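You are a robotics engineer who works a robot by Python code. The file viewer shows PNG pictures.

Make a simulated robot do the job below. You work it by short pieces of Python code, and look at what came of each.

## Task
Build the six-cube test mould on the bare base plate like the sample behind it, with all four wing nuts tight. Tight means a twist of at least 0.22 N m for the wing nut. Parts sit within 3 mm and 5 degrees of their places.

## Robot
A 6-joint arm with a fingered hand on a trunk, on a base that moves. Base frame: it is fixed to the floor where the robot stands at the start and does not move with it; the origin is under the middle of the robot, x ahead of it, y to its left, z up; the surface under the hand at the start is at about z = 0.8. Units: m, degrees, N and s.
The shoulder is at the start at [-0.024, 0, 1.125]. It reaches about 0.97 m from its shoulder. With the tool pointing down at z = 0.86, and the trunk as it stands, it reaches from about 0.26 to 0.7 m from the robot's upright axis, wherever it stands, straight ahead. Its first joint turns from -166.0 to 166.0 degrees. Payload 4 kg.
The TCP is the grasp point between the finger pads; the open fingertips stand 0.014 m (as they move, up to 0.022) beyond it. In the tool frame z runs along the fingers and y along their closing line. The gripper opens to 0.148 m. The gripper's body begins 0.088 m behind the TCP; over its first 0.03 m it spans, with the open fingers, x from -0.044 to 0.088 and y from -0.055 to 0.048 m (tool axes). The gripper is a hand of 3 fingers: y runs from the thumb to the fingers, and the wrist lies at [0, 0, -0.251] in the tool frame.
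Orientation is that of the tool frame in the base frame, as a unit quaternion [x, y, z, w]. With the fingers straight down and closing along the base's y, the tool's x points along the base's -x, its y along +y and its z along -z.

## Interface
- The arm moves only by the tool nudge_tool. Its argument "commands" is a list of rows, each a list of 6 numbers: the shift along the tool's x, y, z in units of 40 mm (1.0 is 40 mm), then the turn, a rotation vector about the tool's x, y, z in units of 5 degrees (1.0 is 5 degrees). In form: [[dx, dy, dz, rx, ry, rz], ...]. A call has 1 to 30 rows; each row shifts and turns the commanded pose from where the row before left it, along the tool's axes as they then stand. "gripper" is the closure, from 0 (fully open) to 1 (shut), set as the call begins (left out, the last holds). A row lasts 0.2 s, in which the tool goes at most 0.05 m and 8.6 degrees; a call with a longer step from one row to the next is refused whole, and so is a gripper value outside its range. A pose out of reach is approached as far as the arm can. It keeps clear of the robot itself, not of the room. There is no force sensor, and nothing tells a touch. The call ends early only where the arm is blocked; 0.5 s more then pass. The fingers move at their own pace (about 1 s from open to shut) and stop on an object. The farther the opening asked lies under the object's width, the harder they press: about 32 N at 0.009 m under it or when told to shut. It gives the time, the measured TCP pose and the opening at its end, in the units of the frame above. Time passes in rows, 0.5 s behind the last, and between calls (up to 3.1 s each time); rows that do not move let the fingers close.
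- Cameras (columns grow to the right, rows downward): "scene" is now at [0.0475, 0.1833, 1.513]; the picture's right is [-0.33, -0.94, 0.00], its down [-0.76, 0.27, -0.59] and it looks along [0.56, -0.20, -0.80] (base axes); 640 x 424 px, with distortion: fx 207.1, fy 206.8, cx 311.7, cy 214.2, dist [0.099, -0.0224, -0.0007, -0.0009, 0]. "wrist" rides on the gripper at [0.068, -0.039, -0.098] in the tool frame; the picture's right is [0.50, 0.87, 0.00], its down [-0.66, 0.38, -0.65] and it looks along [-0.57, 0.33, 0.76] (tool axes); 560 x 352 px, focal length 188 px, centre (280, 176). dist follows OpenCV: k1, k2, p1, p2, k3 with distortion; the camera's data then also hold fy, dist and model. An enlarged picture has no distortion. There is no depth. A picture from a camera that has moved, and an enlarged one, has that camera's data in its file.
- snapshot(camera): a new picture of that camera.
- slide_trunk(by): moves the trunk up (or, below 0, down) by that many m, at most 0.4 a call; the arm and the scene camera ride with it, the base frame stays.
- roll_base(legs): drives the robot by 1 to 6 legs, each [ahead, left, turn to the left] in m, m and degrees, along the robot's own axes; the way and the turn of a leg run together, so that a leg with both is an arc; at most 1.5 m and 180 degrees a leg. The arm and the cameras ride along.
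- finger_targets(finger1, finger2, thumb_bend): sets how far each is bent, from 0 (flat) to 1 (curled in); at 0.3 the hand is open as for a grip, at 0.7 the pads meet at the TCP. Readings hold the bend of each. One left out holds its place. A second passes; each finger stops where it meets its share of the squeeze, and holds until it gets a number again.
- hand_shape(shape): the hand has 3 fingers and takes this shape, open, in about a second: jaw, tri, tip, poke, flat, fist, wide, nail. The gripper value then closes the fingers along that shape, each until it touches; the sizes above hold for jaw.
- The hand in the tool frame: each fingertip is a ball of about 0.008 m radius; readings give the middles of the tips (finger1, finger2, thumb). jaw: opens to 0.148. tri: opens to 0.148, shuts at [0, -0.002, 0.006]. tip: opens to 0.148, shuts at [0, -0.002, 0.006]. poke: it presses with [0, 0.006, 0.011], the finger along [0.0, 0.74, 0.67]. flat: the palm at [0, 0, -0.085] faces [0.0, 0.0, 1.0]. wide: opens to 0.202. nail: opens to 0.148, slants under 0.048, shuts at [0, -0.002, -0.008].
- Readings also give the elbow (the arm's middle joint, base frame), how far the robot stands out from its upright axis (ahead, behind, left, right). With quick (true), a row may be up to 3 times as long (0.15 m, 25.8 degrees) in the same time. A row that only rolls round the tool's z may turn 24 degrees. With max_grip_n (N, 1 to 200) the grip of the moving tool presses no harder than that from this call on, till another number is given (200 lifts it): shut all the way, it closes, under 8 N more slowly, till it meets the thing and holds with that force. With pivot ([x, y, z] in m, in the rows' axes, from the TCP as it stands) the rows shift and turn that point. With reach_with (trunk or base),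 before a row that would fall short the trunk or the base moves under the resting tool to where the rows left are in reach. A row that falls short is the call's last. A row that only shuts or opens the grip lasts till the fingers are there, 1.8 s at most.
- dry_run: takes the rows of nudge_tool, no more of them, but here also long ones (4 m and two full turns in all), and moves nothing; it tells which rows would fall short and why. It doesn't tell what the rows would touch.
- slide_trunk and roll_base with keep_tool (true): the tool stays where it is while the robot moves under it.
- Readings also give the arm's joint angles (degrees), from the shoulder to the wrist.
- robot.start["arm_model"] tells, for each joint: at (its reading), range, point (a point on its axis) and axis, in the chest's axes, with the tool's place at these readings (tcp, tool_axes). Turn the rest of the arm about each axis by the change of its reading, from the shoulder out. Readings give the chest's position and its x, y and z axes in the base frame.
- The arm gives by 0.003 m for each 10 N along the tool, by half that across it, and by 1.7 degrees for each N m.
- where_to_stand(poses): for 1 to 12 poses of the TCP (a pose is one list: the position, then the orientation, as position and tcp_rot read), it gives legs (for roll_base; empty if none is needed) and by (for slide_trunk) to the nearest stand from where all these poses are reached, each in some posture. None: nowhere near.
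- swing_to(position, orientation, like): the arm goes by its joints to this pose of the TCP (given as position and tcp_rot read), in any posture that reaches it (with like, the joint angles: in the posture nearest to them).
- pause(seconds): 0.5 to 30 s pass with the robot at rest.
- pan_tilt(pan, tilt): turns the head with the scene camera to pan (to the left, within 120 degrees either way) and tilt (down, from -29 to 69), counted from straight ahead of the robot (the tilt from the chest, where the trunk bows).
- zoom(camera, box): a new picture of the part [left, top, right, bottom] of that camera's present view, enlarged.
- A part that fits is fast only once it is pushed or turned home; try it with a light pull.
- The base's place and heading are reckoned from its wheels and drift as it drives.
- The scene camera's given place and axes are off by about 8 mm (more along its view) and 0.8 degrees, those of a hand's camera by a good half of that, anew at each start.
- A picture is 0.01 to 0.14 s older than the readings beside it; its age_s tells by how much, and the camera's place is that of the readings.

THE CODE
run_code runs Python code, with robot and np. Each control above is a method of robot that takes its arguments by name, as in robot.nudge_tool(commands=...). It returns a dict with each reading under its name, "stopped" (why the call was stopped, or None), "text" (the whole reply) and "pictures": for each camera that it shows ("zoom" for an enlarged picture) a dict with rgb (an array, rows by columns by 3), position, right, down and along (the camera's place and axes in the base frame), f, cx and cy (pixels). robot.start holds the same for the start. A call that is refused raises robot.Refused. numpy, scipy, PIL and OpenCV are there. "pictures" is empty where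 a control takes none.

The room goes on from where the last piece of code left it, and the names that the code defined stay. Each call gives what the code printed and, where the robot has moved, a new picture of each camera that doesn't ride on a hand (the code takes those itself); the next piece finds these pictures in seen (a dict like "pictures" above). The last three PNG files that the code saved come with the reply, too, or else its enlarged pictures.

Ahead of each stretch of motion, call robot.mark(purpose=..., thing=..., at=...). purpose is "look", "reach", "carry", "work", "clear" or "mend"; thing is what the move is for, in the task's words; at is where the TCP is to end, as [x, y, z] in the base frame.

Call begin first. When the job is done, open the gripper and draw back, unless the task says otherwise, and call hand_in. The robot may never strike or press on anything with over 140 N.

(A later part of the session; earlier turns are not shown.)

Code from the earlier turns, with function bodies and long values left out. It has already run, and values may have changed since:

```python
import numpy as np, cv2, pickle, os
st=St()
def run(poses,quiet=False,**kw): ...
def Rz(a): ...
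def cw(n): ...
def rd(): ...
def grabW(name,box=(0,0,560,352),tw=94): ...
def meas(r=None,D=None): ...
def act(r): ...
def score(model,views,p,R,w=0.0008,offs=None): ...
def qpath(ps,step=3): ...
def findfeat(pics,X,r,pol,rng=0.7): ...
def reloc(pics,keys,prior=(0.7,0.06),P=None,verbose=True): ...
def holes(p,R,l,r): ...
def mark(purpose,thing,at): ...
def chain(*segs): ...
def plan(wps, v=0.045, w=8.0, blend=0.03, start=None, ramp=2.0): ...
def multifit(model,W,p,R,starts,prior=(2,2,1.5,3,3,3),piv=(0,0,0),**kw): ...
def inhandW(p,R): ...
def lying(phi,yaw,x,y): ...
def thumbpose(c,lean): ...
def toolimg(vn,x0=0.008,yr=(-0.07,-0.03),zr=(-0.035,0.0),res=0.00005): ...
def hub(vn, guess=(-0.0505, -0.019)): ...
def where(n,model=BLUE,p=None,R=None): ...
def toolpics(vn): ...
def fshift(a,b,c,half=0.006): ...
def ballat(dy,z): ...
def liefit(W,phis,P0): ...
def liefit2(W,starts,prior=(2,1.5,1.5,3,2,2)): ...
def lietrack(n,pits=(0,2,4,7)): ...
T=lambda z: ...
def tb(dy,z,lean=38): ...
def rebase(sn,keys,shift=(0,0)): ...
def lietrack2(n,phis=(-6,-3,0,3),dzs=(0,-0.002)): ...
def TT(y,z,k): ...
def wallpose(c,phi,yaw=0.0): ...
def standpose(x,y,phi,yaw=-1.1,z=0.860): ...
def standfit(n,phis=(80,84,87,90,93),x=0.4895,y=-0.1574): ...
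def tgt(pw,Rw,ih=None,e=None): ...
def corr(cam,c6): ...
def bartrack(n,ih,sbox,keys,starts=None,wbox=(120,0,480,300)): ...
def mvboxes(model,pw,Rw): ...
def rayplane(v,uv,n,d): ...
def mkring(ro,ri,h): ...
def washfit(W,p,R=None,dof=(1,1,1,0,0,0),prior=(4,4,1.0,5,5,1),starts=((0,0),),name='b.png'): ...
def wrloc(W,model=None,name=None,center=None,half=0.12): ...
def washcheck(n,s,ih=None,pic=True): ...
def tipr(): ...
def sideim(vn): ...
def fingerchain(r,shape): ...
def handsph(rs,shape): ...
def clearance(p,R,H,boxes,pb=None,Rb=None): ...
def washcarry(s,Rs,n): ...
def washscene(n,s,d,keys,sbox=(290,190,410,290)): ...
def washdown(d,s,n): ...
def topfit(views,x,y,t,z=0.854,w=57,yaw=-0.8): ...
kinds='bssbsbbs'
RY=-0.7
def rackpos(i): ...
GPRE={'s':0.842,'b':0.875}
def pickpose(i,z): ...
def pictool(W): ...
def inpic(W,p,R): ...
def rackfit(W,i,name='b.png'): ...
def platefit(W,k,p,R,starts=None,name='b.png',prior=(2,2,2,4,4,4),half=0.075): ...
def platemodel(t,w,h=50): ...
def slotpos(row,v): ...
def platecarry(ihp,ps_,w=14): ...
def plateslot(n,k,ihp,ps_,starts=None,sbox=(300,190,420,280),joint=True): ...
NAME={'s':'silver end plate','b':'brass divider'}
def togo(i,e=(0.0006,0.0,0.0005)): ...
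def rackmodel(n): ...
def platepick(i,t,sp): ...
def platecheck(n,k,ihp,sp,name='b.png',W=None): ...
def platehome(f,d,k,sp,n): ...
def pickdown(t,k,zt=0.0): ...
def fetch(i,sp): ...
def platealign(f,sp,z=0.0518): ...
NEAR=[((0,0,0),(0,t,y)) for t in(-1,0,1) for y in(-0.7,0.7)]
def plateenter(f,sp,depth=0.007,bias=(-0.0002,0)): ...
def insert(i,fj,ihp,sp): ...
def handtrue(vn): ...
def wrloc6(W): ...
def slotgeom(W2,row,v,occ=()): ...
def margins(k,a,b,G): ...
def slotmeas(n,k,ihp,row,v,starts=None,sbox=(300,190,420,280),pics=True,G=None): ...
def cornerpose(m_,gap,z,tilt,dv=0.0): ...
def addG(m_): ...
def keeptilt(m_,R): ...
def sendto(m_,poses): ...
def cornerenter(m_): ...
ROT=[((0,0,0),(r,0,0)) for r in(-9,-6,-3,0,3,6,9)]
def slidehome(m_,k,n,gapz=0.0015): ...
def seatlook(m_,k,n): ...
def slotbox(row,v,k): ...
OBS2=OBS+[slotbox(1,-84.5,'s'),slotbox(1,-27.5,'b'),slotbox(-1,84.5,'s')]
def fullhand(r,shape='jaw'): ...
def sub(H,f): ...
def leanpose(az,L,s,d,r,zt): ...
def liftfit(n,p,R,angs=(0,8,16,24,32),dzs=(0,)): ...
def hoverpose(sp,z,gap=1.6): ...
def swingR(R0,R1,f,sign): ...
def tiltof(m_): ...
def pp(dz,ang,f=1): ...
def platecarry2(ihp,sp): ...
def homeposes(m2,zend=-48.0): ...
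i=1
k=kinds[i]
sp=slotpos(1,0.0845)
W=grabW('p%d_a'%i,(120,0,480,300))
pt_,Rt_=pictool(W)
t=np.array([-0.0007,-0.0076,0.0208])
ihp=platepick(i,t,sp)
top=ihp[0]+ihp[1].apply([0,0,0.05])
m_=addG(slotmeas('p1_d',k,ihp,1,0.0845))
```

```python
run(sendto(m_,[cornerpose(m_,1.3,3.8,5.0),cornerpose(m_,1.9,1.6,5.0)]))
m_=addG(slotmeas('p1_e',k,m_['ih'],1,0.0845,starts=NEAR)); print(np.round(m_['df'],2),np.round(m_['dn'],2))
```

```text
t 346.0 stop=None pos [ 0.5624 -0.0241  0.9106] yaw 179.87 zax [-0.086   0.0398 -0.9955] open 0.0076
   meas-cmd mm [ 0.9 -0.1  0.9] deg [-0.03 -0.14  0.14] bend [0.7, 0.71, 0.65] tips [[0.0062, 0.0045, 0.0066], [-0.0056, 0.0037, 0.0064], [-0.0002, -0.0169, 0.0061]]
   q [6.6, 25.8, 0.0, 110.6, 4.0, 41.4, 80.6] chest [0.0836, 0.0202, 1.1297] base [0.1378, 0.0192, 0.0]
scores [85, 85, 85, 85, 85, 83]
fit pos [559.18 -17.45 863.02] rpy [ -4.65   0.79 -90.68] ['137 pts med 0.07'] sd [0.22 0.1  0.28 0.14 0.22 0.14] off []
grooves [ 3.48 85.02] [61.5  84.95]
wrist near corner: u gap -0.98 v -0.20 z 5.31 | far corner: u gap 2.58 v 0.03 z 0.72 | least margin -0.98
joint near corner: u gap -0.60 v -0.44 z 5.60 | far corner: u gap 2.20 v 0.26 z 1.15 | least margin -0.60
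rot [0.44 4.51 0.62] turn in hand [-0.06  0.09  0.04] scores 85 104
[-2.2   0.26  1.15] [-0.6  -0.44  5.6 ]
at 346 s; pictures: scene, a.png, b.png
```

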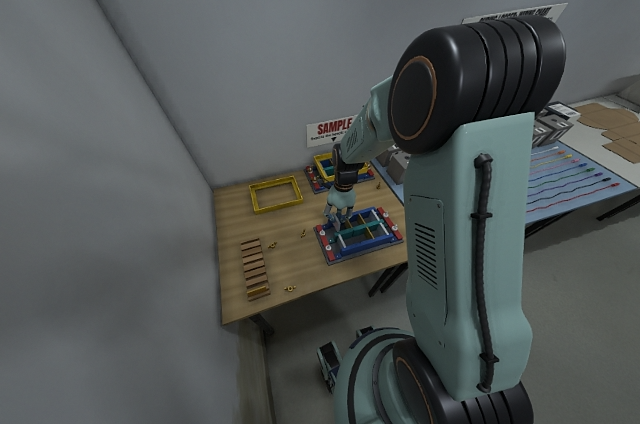

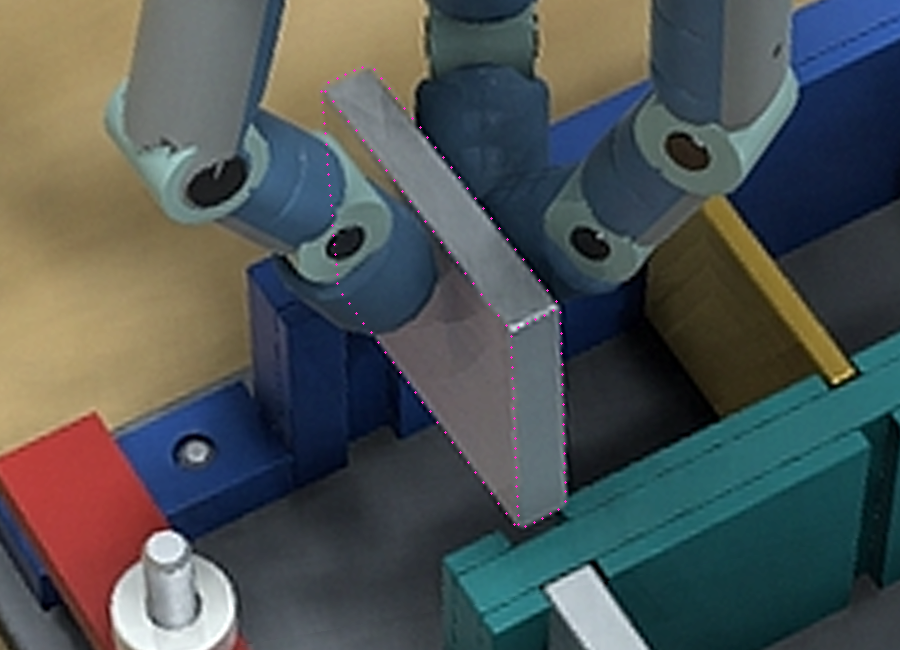

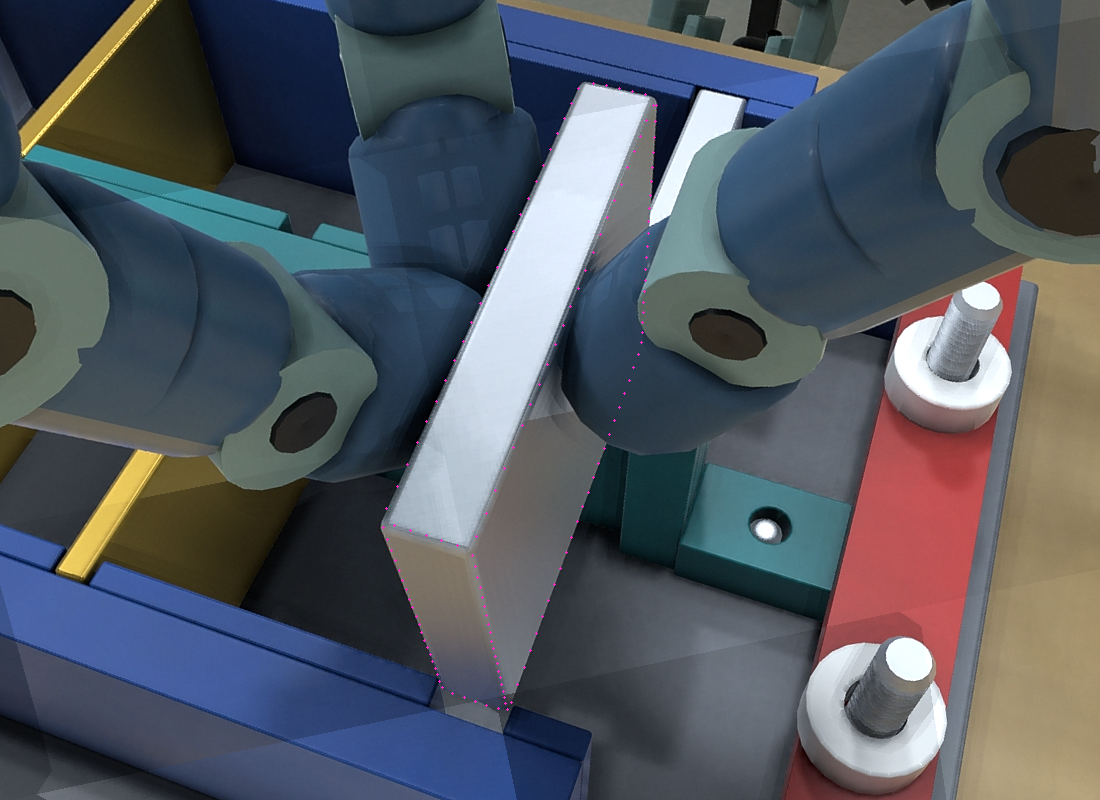

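```python
cornerenter(m_)
m2=addG(slotmeas('p1_f',k,m_['ih'],1,0.0845,starts=ROT)); print(np.round(m2['df'],2),np.round(m2['dn'],2))
```

```text
t 347.8 stop=None pos [ 0.5609 -0.0242  0.9005] yaw 179.26 zax [-0.0158  0.0381 -0.9992] open 0.0076
   meas-cmd mm [ 0.7 -0.2  0.6] deg [-0.17  0.37  0.08] bend [0.7, 0.71, 0.65] tips [[0.0062, 0.0045, 0.0066], [-0.0056, 0.0037, 0.0064], [-0.0002, -0.0169, 0.0061]]
   q [6.8, 24.8, 0.0, 114.7, 5.4, 34.2, 79.5] chest [0.0835, 0.0202, 1.1297] base [0.1378, 0.0192, 0.0]
scores [81, 78, 77, 75, 57, 54, 54]
fit pos [560.84 -17.38 853.59] rpy [ -0.97   0.73 -91.2 ] ['126 pts med 0.07'] sd [0.3  0.11 0.32 0.14 0.29 0.16] off []
grooves [ 3.45 84.55] [61.52 84.98]
wrist near corner: u gap 0.63 v 0.65 z -5.93 | far corner: u gap 0.86 v -0.20 z -6.89 | least margin 0.05
joint near corner: u gap 1.00 v 0.37 z -5.64 | far corner: u gap 0.48 v 0.07 z -6.38 | least margin 0.33
rot [0.37 0.75 0.14] turn in hand [0.03 0.32 0.03] scores 71 100
[-0.48  0.07 -6.38] [ 1.    0.37 -5.64]
at 348 s; pictures: scene, a.png, b.png
```

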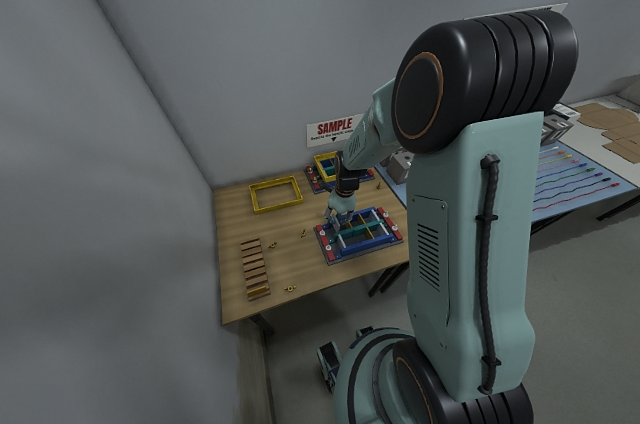

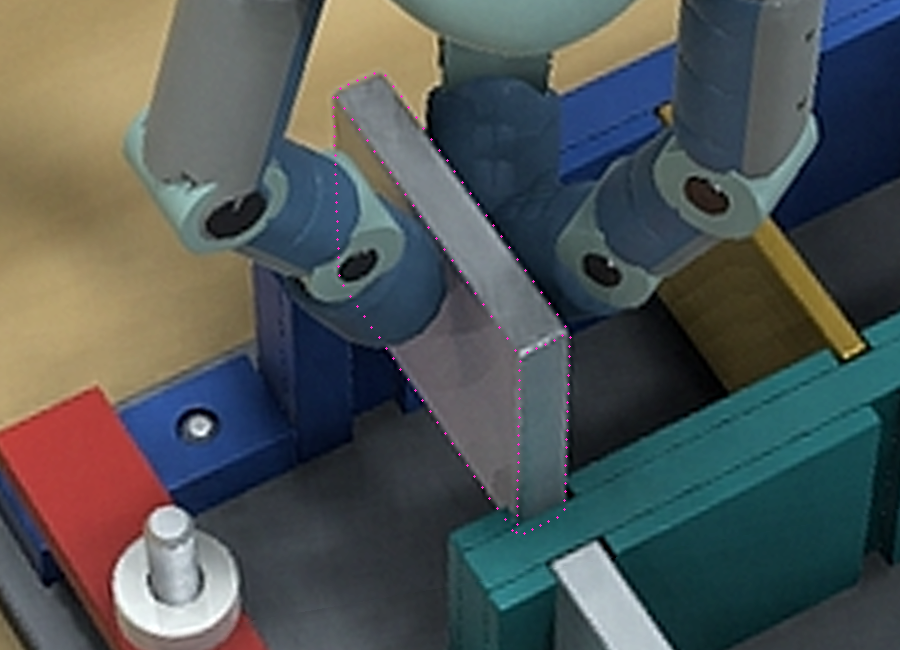

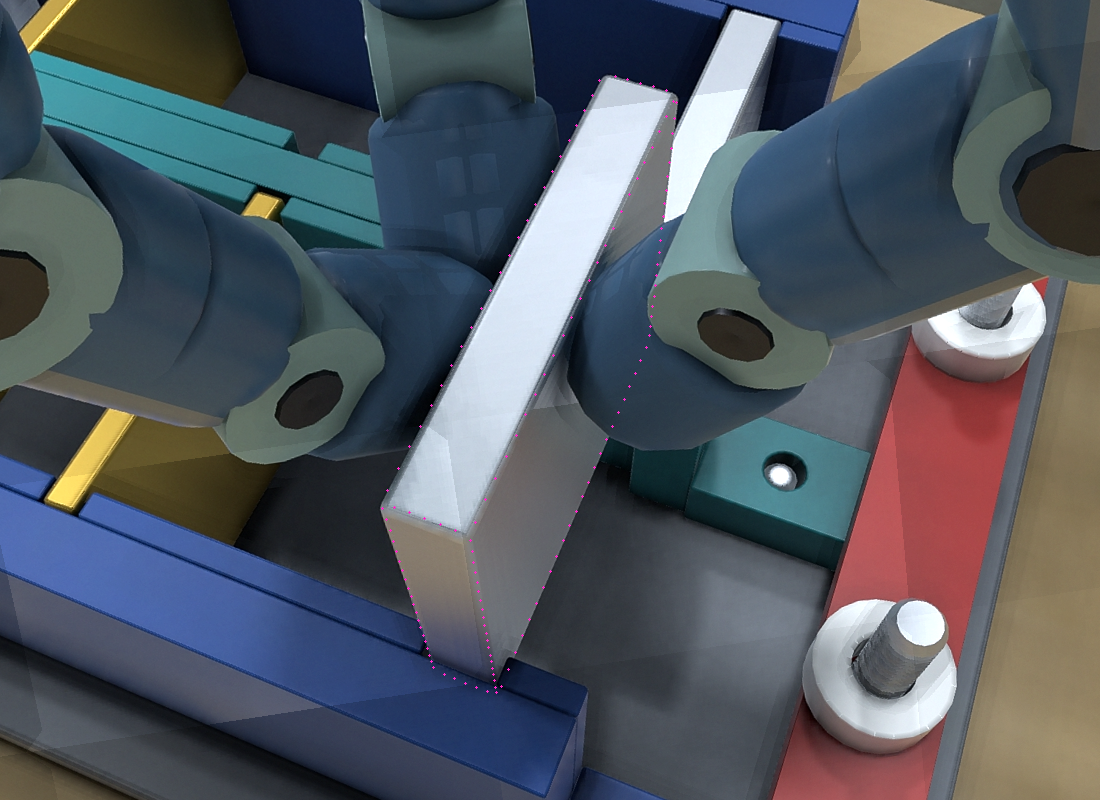

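```python
print(slidehome(m2,k,'p1_g',gapz=0.0022))
W2=wrloc6(cw('wp1_g')); pt_,Rt_=pictool(W2)
print([ (r,clearance(pt_,Rt_,fullhand(r),OBS2)) for r in(8,12,15,17.5)])
```

```text
t 349.5 stop=None pos [ 0.5584 -0.0233  0.8591] yaw 179.26 zax [-0.0158  0.0381 -0.9992] open 0.0076
   meas-cmd mm [-1.   0.7  1. ] deg [-0.17  0.37  0.08] bend [0.7, 0.71, 0.65] tips [[0.0062, 0.0045, 0.0066], [-0.0056, 0.0037, 0.0064], [-0.0002, -0.0169, 0.0061]]
   q [6.7, 30.0, 0.0, 115.1, 6.3, 28.6, 78.4] chest [0.0836, 0.0202, 1.1297] base [0.1378, 0.0192, 0.0]
[23, 29, 29] top edge against the wall tops (u,v,z) [ 0.06 -0.4   1.49]
(np.int64(29), np.float64(0.001487358163372532))
[(8, (np.float64(3.4), ((1, 0), 4))), (12, (np.float64(0.6), ((1, 0), 4))), (15, (np.float64(-1.6), ((1, 0), 4))), (17.5, (np.float64(-3.3), ((1, 0), 4)))]
at 349 s; pictures: scene, b.png
```

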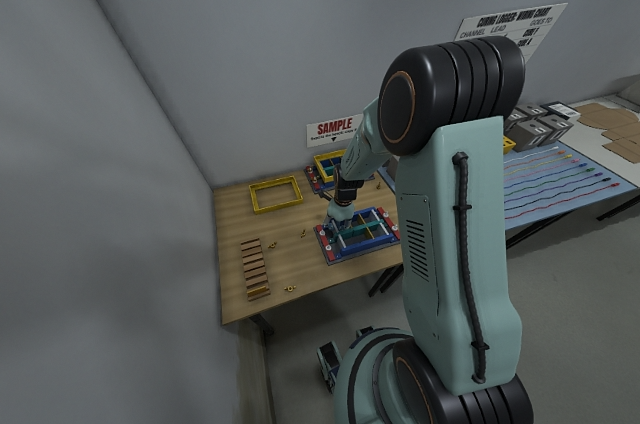

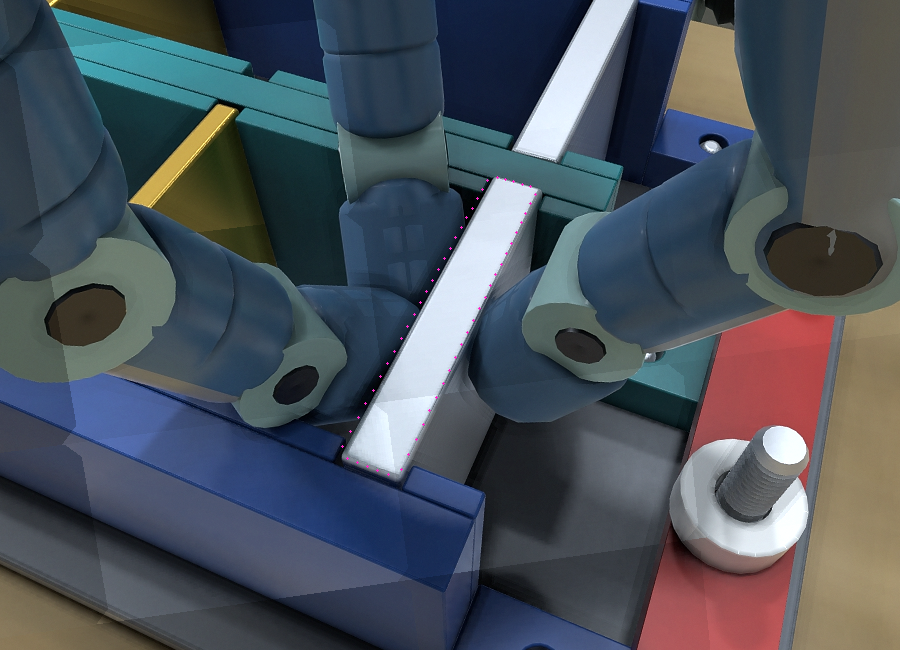

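```python
p0=st.cp.copy(); mark('clear',NAME[k],p0+[0,-0.003,0.028])
act(robot.finger_targets(thumb_bend=0.62))
run([(p0+d,st.cR) for d in ([0.0003,-0.0025,0],[0.0005,-0.0035,0.001],[0.0005,-0.0035,0.006],[0.0005,-0.003,0.017],[0.0,-0.001,0.028])],quiet=True)
sc,dz=seatlook(m2,k,'p1_h')
if dz<0.002:
    i=0; k=kinds[i]; sp=slotpos(-1,0.0275)
    run(togo(i),gripper=GPRE['b'])
    W=grabW('p%d_a'%i,(120,0,480,300)); t=rackfit(W,i,name='c.png')
    pt_,Rt_=pictool(W); a,b=platefit(W,k,pt_+Rt_.apply(t)-[0,0,0.05],Rz(RY),name='a.png',starts=[((0,0,z),(0,0,0)) for z in(-1.5,0,1.5)],prior=(2,2,2,1,1,3))
```

```text
t 350.5 stop=None pos [ 0.5578 -0.0251  0.8589] yaw 179.27 zax [-0.0138  0.038  -0.9992] open 0.0112
   meas-cmd mm [-1.6 -1.1  0.8] deg [-0.17  0.26  0.08] bend [0.71, 0.71, 0.62] tips [[0.0063, 0.0026, 0.0049], [-0.0047, 0.0018, 0.0056], [-0.0006, -0.0235, 0.0058]]
   q [6.8, 30.0, 0.0, 115.1, 6.2, 28.5, 78.4] chest [0.0836, 0.0197, 1.1297] base [0.1378, 0.0192, 0.0]
[28, 27, 29] top edge against the wall tops (u,v,z) [-0.04  0.33  0.32]
t 355.1 stop=None pos [0.4369 0.3054 0.8753] yaw -90.69 zax [-0.0042 -0.0014 -1.    ] open 0.0194
   meas-cmd mm [1.1 1.1 1.8] deg [-0.08  0.24  0.01] bend [0.65, 0.65, 0.65] tips [[0.0151, 0.0096, 0.0049], [-0.0156, 0.0095, 0.006], [-0.0004, -0.0171, 0.006]]
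   q [-41.9, 28.1, 0.0, 118.9, -10.7, 28.0, 51.8] chest [0.0835, 0.0202, 1.1297] base [0.1377, 0.0192, 0.0]
[(43, [-1.0, 0.7, -0.8]), (42, [-1.0, 0.8, -0.7]), (42, [-1.0, 0.7, -0.9]), (40, [-1.1, 0.9, -0.4]), (30, [3.2, -4.1, 0.5])]
plate top in tool [-1.57 -7.2  20.57]
scores [66, 66, 64]
fit pos [430.47 304.63 803.63] rpy [-0.   -0.81 -0.55] ['121 pts med 0.08'] sd [0.11 0.27 0.47 0.28 0.12 0.16] off []
top in tool [-2.1 -7.  21.3]
at 355 s; pictures: scene, b.png, c.png, a.png
```

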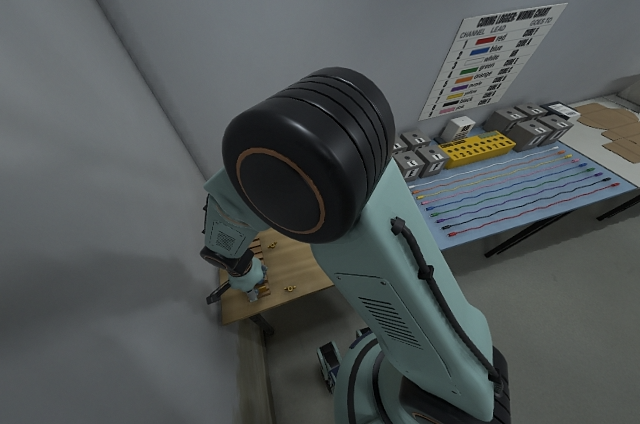

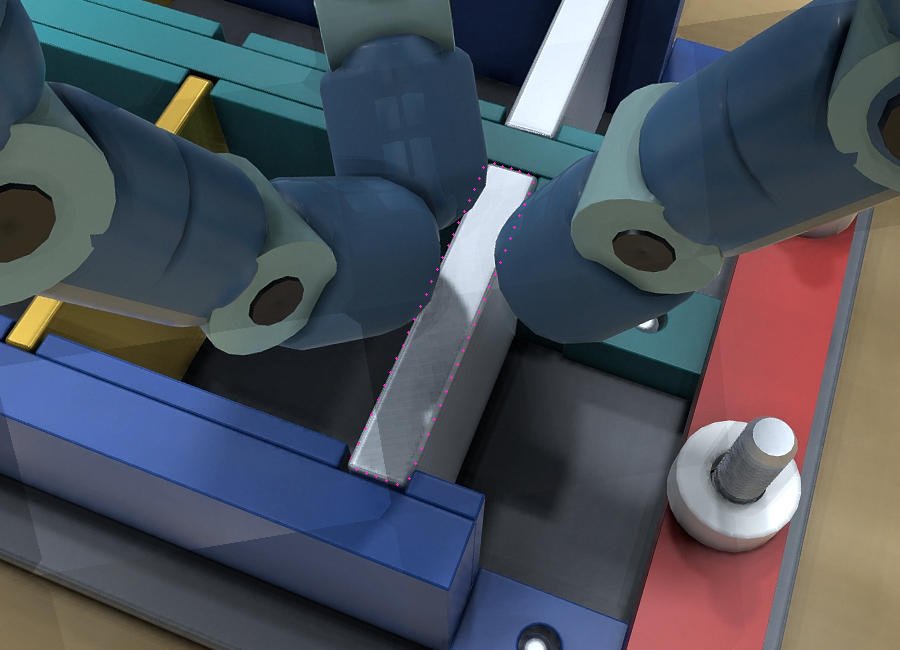

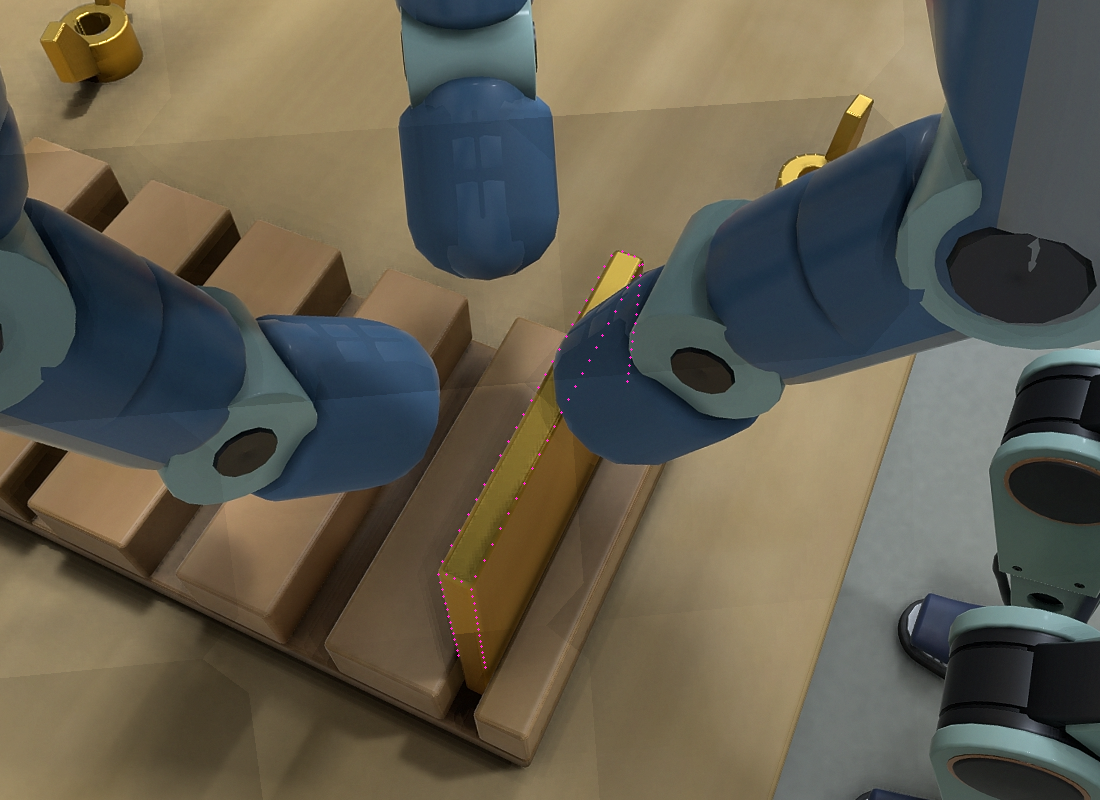

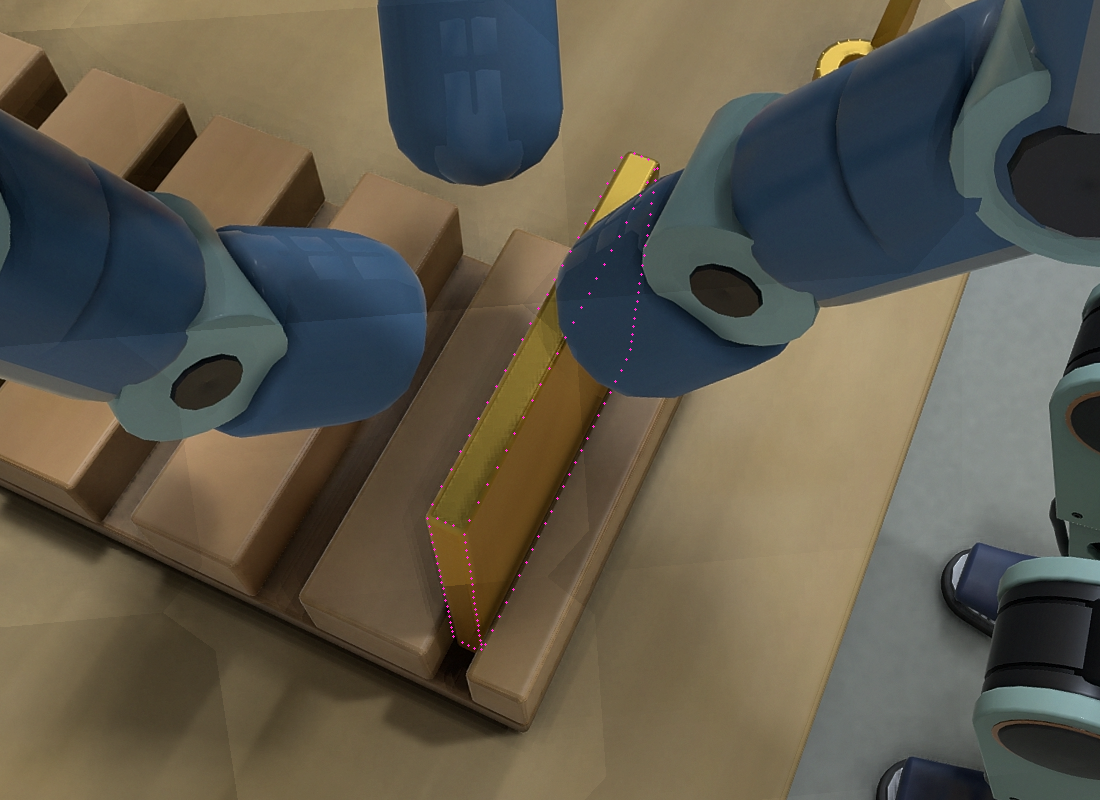

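```python
t=np.array([-0.0014,-0.0071,0.0212])
ihp=platepick(i,t,sp); top=ihp[0]+ihp[1].apply([0,0,0.05]); print(np.round(top*1e3,1),st.r['opening'])
Wn=grabW('n1_view',(0,0,560,352))
```

```text
t 358.6 stop=None pos [0.433  0.304  0.8774] yaw -90.69 zax [-0.0042 -0.0014 -1.    ] open 0.0057
   meas-cmd mm [0.5 1.  3.1] deg [-0.08  0.24  0.01] bend [0.7, 0.71, 0.68] tips [[0.0066, 0.0043, 0.0056], [-0.0048, 0.0049, 0.005], [0.0003, -0.0119, 0.0059]]
   q [-42.1, 27.6, 0.0, 119.8, -10.8, 27.6, 52.1] chest [0.0836, 0.0203, 1.1297] base [0.1378, 0.0192, 0.0]
scores [94, 94, 93, 93, 93, 93, 92, 92, 66, 62, 62, 60, 59, 58, 53]
fit pos [430.07 304.62 827.83] rpy [-1.17 -1.75 -1.04] ['124 pts med 0.06'] sd [0.12 0.22 0.43 0.27 0.12 0.15] off []
top in tool [ 0.8 -3.6 -1.6]
[ 0.8 -3.6 -1.6] 0.0057
at 359 s; pictures: scene, b.png
```

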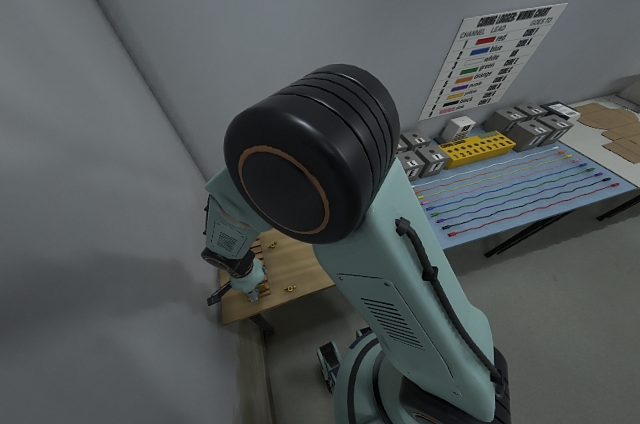

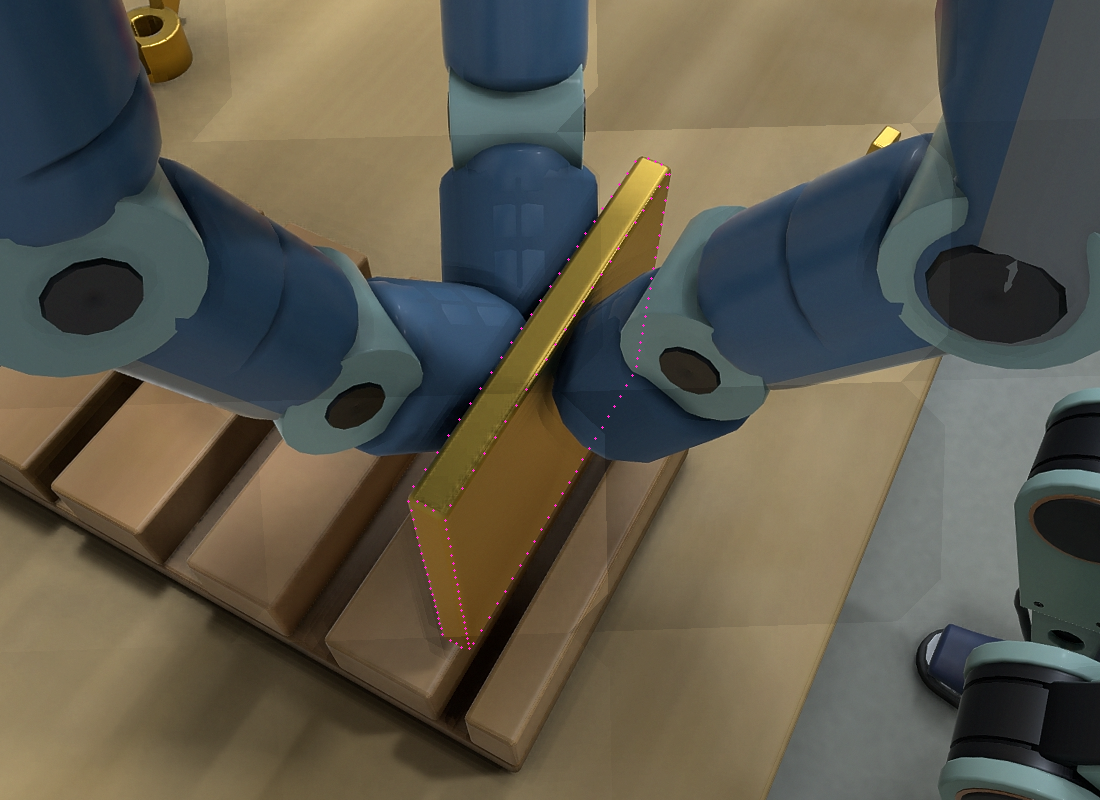

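```python
platecarry2(ihp,sp)
m_=addG(slotmeas('p0_d',k,ihp,-1,0.0275)); print(np.round(m_['df'],2),np.round(m_['dn'],2))
```

```text
t 362.5 stop=None pos [ 0.4992 -0.0773  0.9151] yaw 179.21 zax [-0.0698  0.0383 -0.9968] open 0.0057
   meas-cmd mm [1.3 0.6 1.6] deg [ 0.01  0.12 -0.14] bend [0.7, 0.71, 0.68] tips [[0.0066, 0.0043, 0.0056], [-0.0054, 0.0039, 0.005], [0.0003, -0.0119, 0.0059]]
   q [15.0, 19.9, 0.0, 121.8, 5.1, 35.5, 71.4] chest [0.0835, 0.0201, 1.1297] base [0.1378, 0.0192, 0.0]
scores [83, 71, 71, 71, 62, 62, 61, 59, 57]
fit pos [496.36 -74.8  865.87] rpy [ -5.3   -0.89 -90.8 ] ['125 pts med 0.07'] sd [0.29 0.14 0.65 0.14 0.34 0.15] off []
grooves [-62.1   27.78] [-4.52 27.63]
wrist near corner: u gap 2.60 v -1.02 z 8.48 | far corner: u gap -1.37 v -0.97 z 3.25 | least margin -1.37
joint near corner: u gap 3.08 v -0.84 z 9.58 | far corner: u gap -1.83 v -0.82 z 4.10 | least margin -1.83
rot [-0.97  5.57 -0.09] turn in hand [-1.22  0.46  0.09] scores 84 102
[ 1.83 -0.82  4.1 ] [ 3.08 -0.84  9.58]
at 362 s; pictures: scene, a.png, b.png
```

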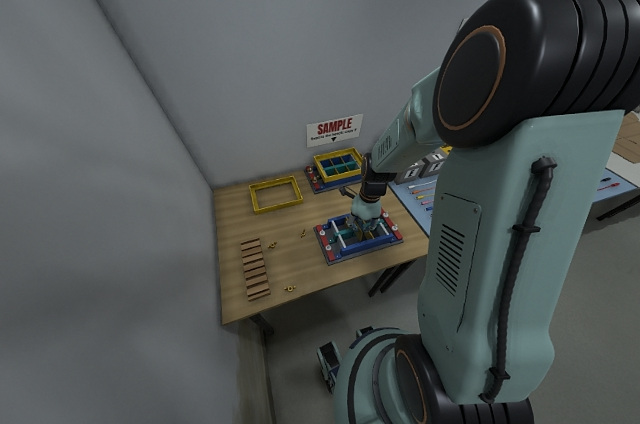

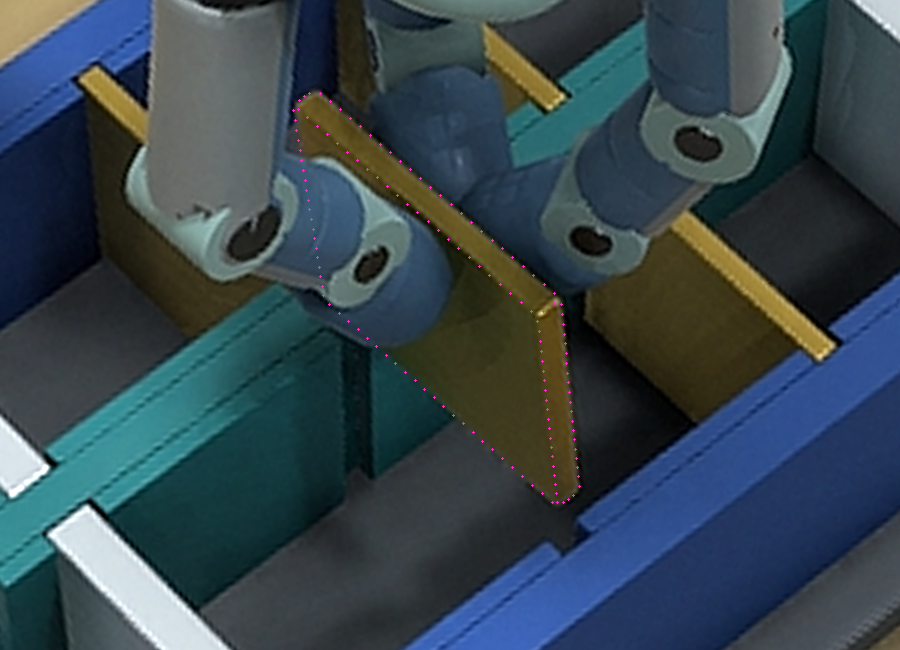

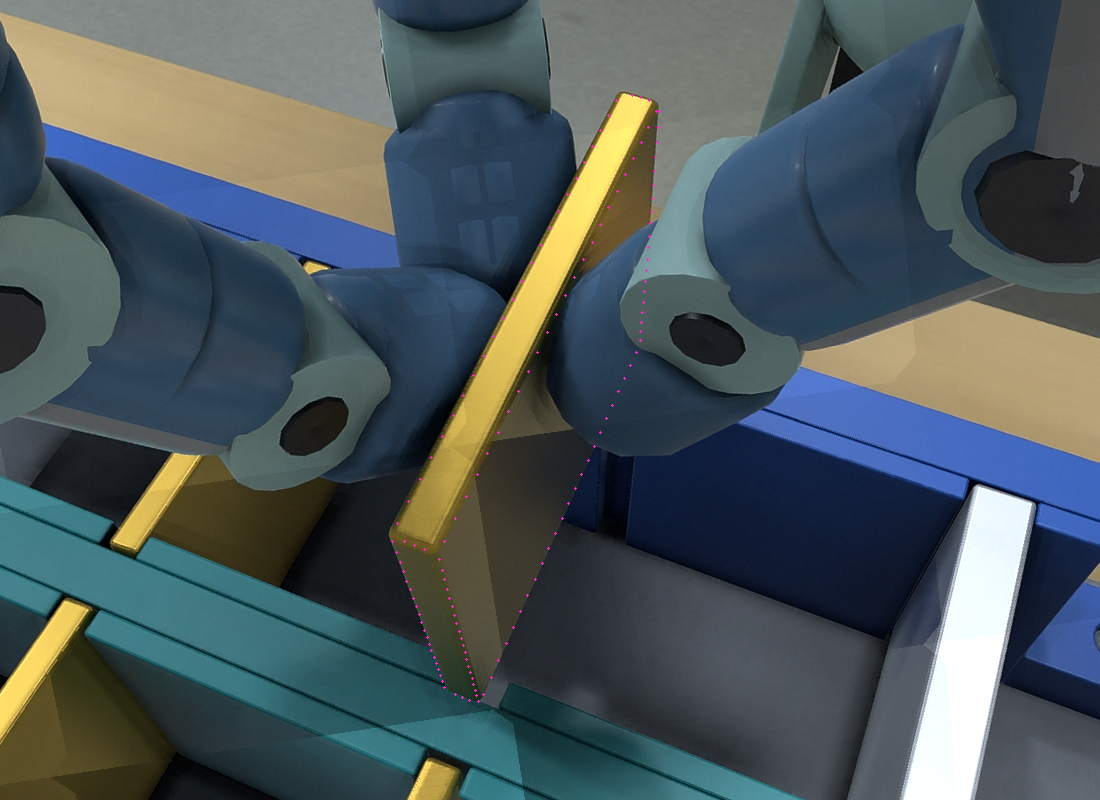

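```python
run(sendto(m_,[cornerpose(m_,1.2,3.2,5.2),cornerpose(m_,1.9,1.7,5.2)]))
m_=addG(slotmeas('p0_e',k,m_['ih'],-1,0.0275,starts=NEAR)); print(np.round(m_['df'],2),np.round(m_['dn'],2))
```

```text
t 363.4 stop=None pos [ 0.4949 -0.0765  0.9126] yaw 179.30 zax [-0.0638  0.0542 -0.9965] open 0.0051
   meas-cmd mm [1.1 1.4 1.8] deg [-0.12  0.15 -0.02] bend [0.7, 0.71, 0.68] tips [[0.0066, 0.0043, 0.0056], [-0.0054, 0.0039, 0.005], [0.0003, -0.0119, 0.0059]]
   q [15.7, 19.7, 0.0, 122.8, 7.0, 34.8, 69.0] chest [0.0836, 0.0202, 1.1297] base [0.1378, 0.0192, 0.0]
scores [73, 72, 72, 71, 70, 60]
fit pos [492.73 -73.11 864.25] rpy [ -4.8    0.32 -90.63] ['127 pts med 0.08'] sd [0.28 0.12 0.63 0.14 0.27 0.16] off []
grooves [-62.13  27.82] [-4.52 27.62]
wrist near corner: u gap -1.05 v 0.45 z 6.62 | far corner: u gap 2.26 v 0.81 z 1.89 | least margin -1.05
joint near corner: u gap -0.79 v 0.62 z 7.65 | far corner: u gap 2.04 v 0.86 z 2.48 | least margin -0.79
rot [0.27 5.24 0.04] turn in hand [0.34 0.04 0.04] scores 73 100
[-2.04  0.86  2.48] [-0.79  0.62  7.65]
at 363 s; pictures: scene, a.png, b.png
```

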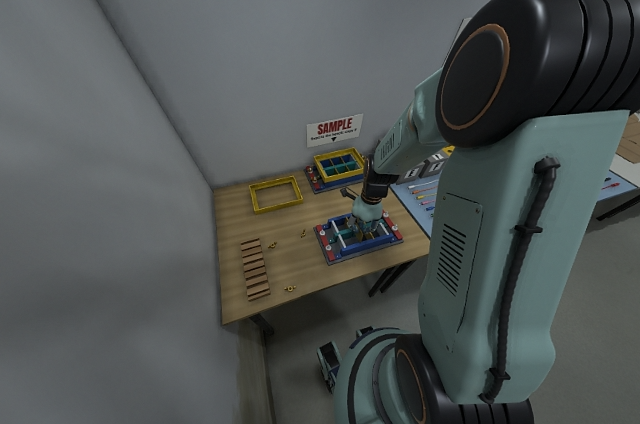

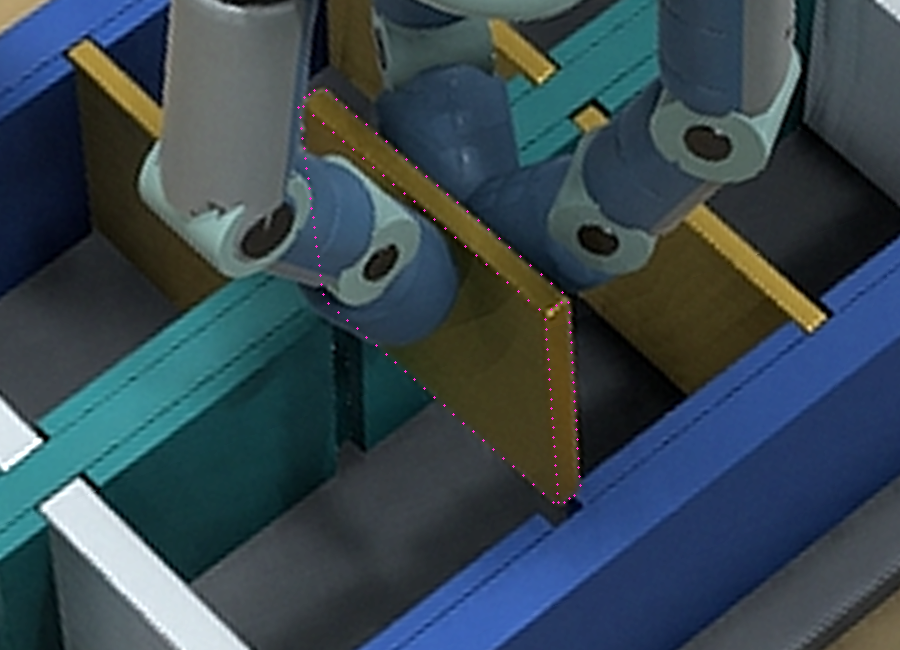

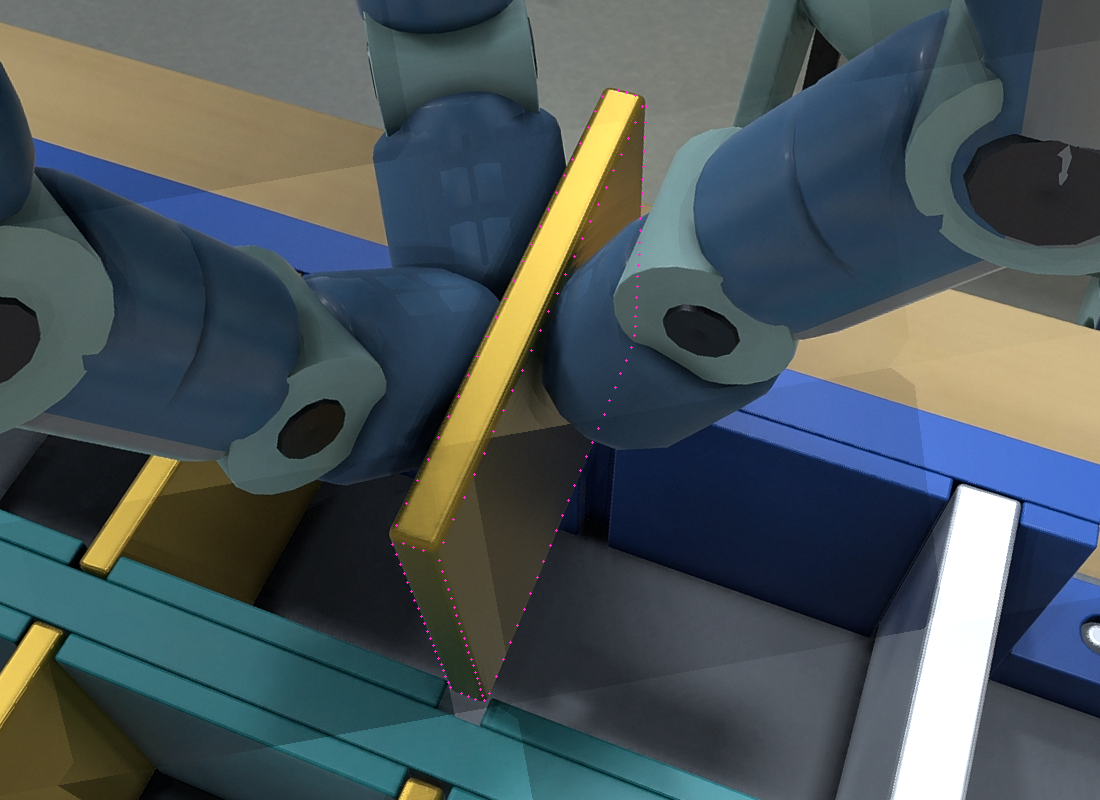

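```python
run(sendto(m_,[cornerpose(m_,1.8,1.2,5.2,dv=-0.15)]))
m_=addG(slotmeas('p0_e2',k,m_['ih'],-1,0.0275,starts=NEAR,pics=False)); print(np.round(m_['df'],2),np.round(m_['dn'],2))
if abs(m_['df'][1])<0.55 and abs(m_['dn'][1])<0.65:
    cornerenter(m_)
    m2=addG(slotmeas('p0_f',k,m_['ih'],-1,0.0275,starts=ROT)); print(np.round(m2['df'],2),np.round(m2['dn'],2))
```

```text
t 364.0 stop=None pos [ 0.4937 -0.0779  0.9108] yaw 179.30 zax [-0.0638  0.0542 -0.9965] open 0.0051
   meas-cmd mm [-0.3  1.1  1.3] deg [-0.19  0.19 -0.03] bend [0.7, 0.71, 0.68] tips [[0.0066, 0.0043, 0.0056], [-0.0054, 0.0039, 0.005], [0.0003, -0.0119, 0.0059]]
   q [15.9, 19.8, 0.0, 122.8, 7.0, 34.7, 68.8] chest [0.0835, 0.0202, 1.1297] base [0.1378, 0.0192, 0.0]
scores [80, 79, 79, 71, 63, 62]
fit pos [492.13 -74.26 863.03] rpy [ -4.68   0.4  -90.69] ['126 pts med 0.06'] sd [0.28 0.13 0.65 0.14 0.31 0.15] off []
grooves [-62.14  27.78] [-4.52 27.68]
wrist near corner: u gap -1.63 v -0.65 z 5.34 | far corner: u gap 2.85 v -0.42 z 0.72 | least margin -1.63
joint near corner: u gap -1.30 v -0.49 z 6.86 | far corner: u gap 2.56 v -0.35 z 1.66 | least margin -1.30
rot [0.31 5.27 0.02] turn in hand [ 0.03  0.02 -0.  ] scores 66 99
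[-2.56 -0.35  1.66] [-1.3  -0.49  6.86]
t 365.6 stop=None pos [ 0.4936 -0.0765  0.8995] yaw 179.55 zax [ 0.0241  0.0559 -0.9981] open 0.0052
   meas-cmd mm [1.1 2.2 0.8] deg [-0.1   0.42 -0.05] bend [0.7, 0.71, 0.68] tips [[0.0066, 0.0043, 0.0056], [-0.0054, 0.0039, 0.005], [0.0003, -0.0119, 0.0059]]
   q [16.9, 19.1, 0.0, 127.4, 13.0, 26.3, 62.0] chest [0.0837, 0.0202, 1.1297] base [0.1378, 0.0192, 0.0]
scores [77, 77, 56, 51, 48, 47, 41]
fit pos [494.53 -73.62 851.9 ] rpy [  0.3    0.15 -90.39] ['118 pts med 0.08'] sd [0.38 0.14 0.71 0.14 0.4  0.17] off []
grooves [-62.04  27.63] [-4.5  27.72]
wrist near corner: u gap 0.56 v 0.04 z -8.25 | far corner: u gap 0.38 v 0.33 z -7.95 | least margin 0.37
joint near corner: u gap 0.85 v 0.03 z -7.03 | far corner: u gap 0.09 v 0.37 z -7.03 | least margin 0.09
rot [ 0.02 -0.    0.43] turn in hand [-0.42 -0.13  0.33] scores 47 67
[-0.09  0.37 -7.03] [ 0.85  0.03 -7.03]
at 366 s; pictures: scene, a.png, b.png
```

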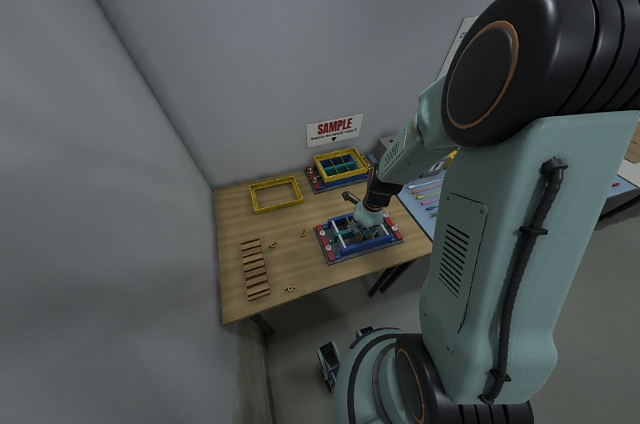

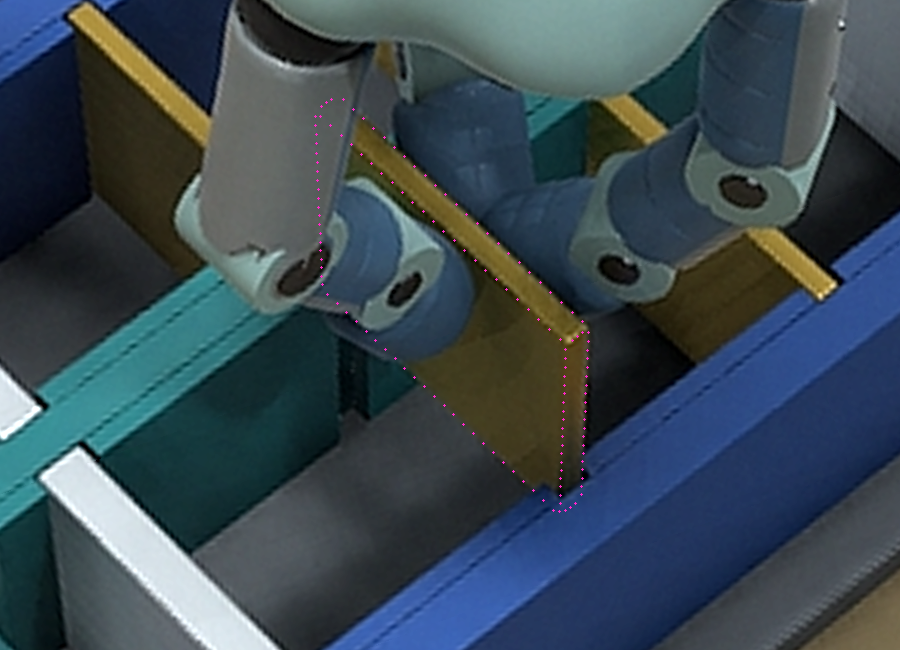

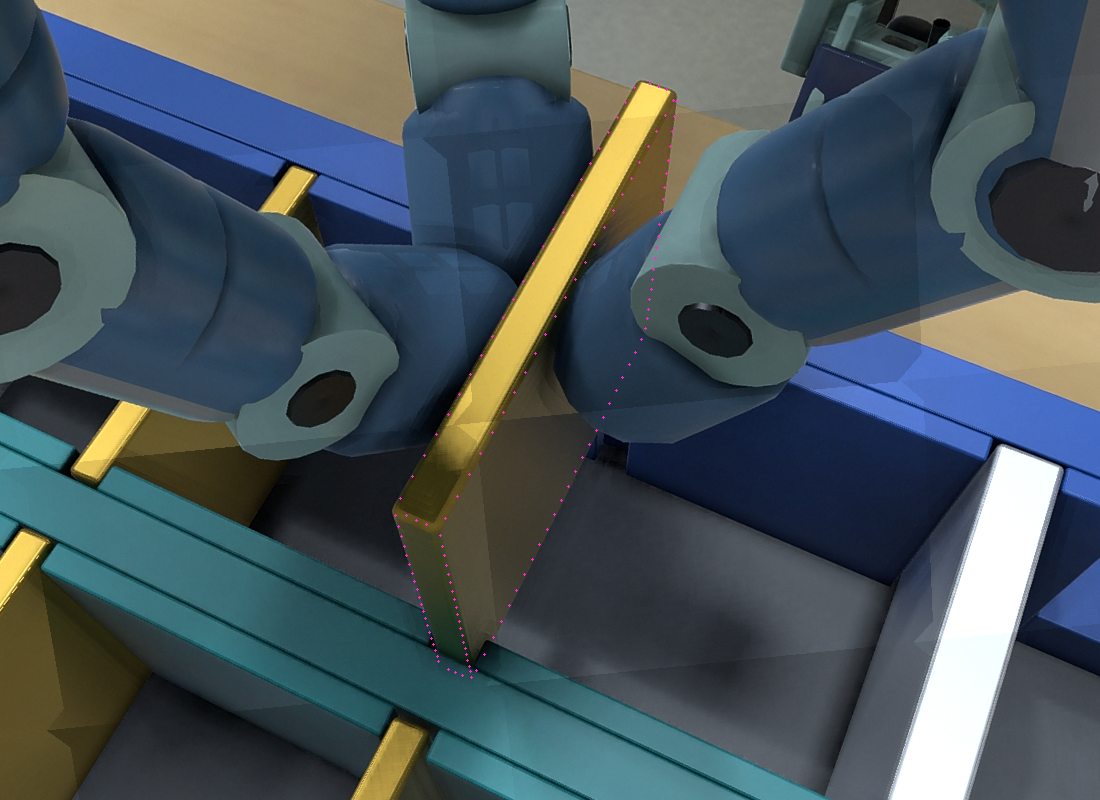

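```python
print(slidehome(m2,k,'p0_g',gapz=0.0025))
W2=wrloc6(cw('wp0_g')); pt_,Rt_=pictool(W2)
print([ (r,clearance(pt_,Rt_,fullhand(r),OBS2)) for r in(8,12,15,17.5)])
```

```text
t 367.4 stop=None pos [ 0.491  -0.0773  0.8605] yaw 179.55 zax [ 0.0241  0.0559 -0.9981] open 0.0052
   meas-cmd mm [-1.   1.5  2.3] deg [-0.1   0.42 -0.05] bend [0.7, 0.71, 0.68] tips [[0.007, 0.0038, 0.0049], [-0.0054, 0.0039, 0.005], [0.0003, -0.0119, 0.0059]]
   q [16.8, 25.0, 0.0, 127.4, 16.4, 20.7, 58.5] chest [0.0835, 0.0202, 1.1297] base [0.1378, 0.0192, 0.0]
[28, 29, 30] top edge against the wall tops (u,v,z) [-0.   -0.23  2.87]
(np.int64(30), np.float64(0.002867886887670923))
[(8, (np.float64(2.6), ((1, 0), 24))), (12, (np.float64(-0.3), ((1, 0), 24))), (15, (np.float64(-2.5), ((1, 0), 24))), (17.5, (np.float64(-4.3), ((1, 0), 24)))]
at 367 s; pictures: scene, b.png
```

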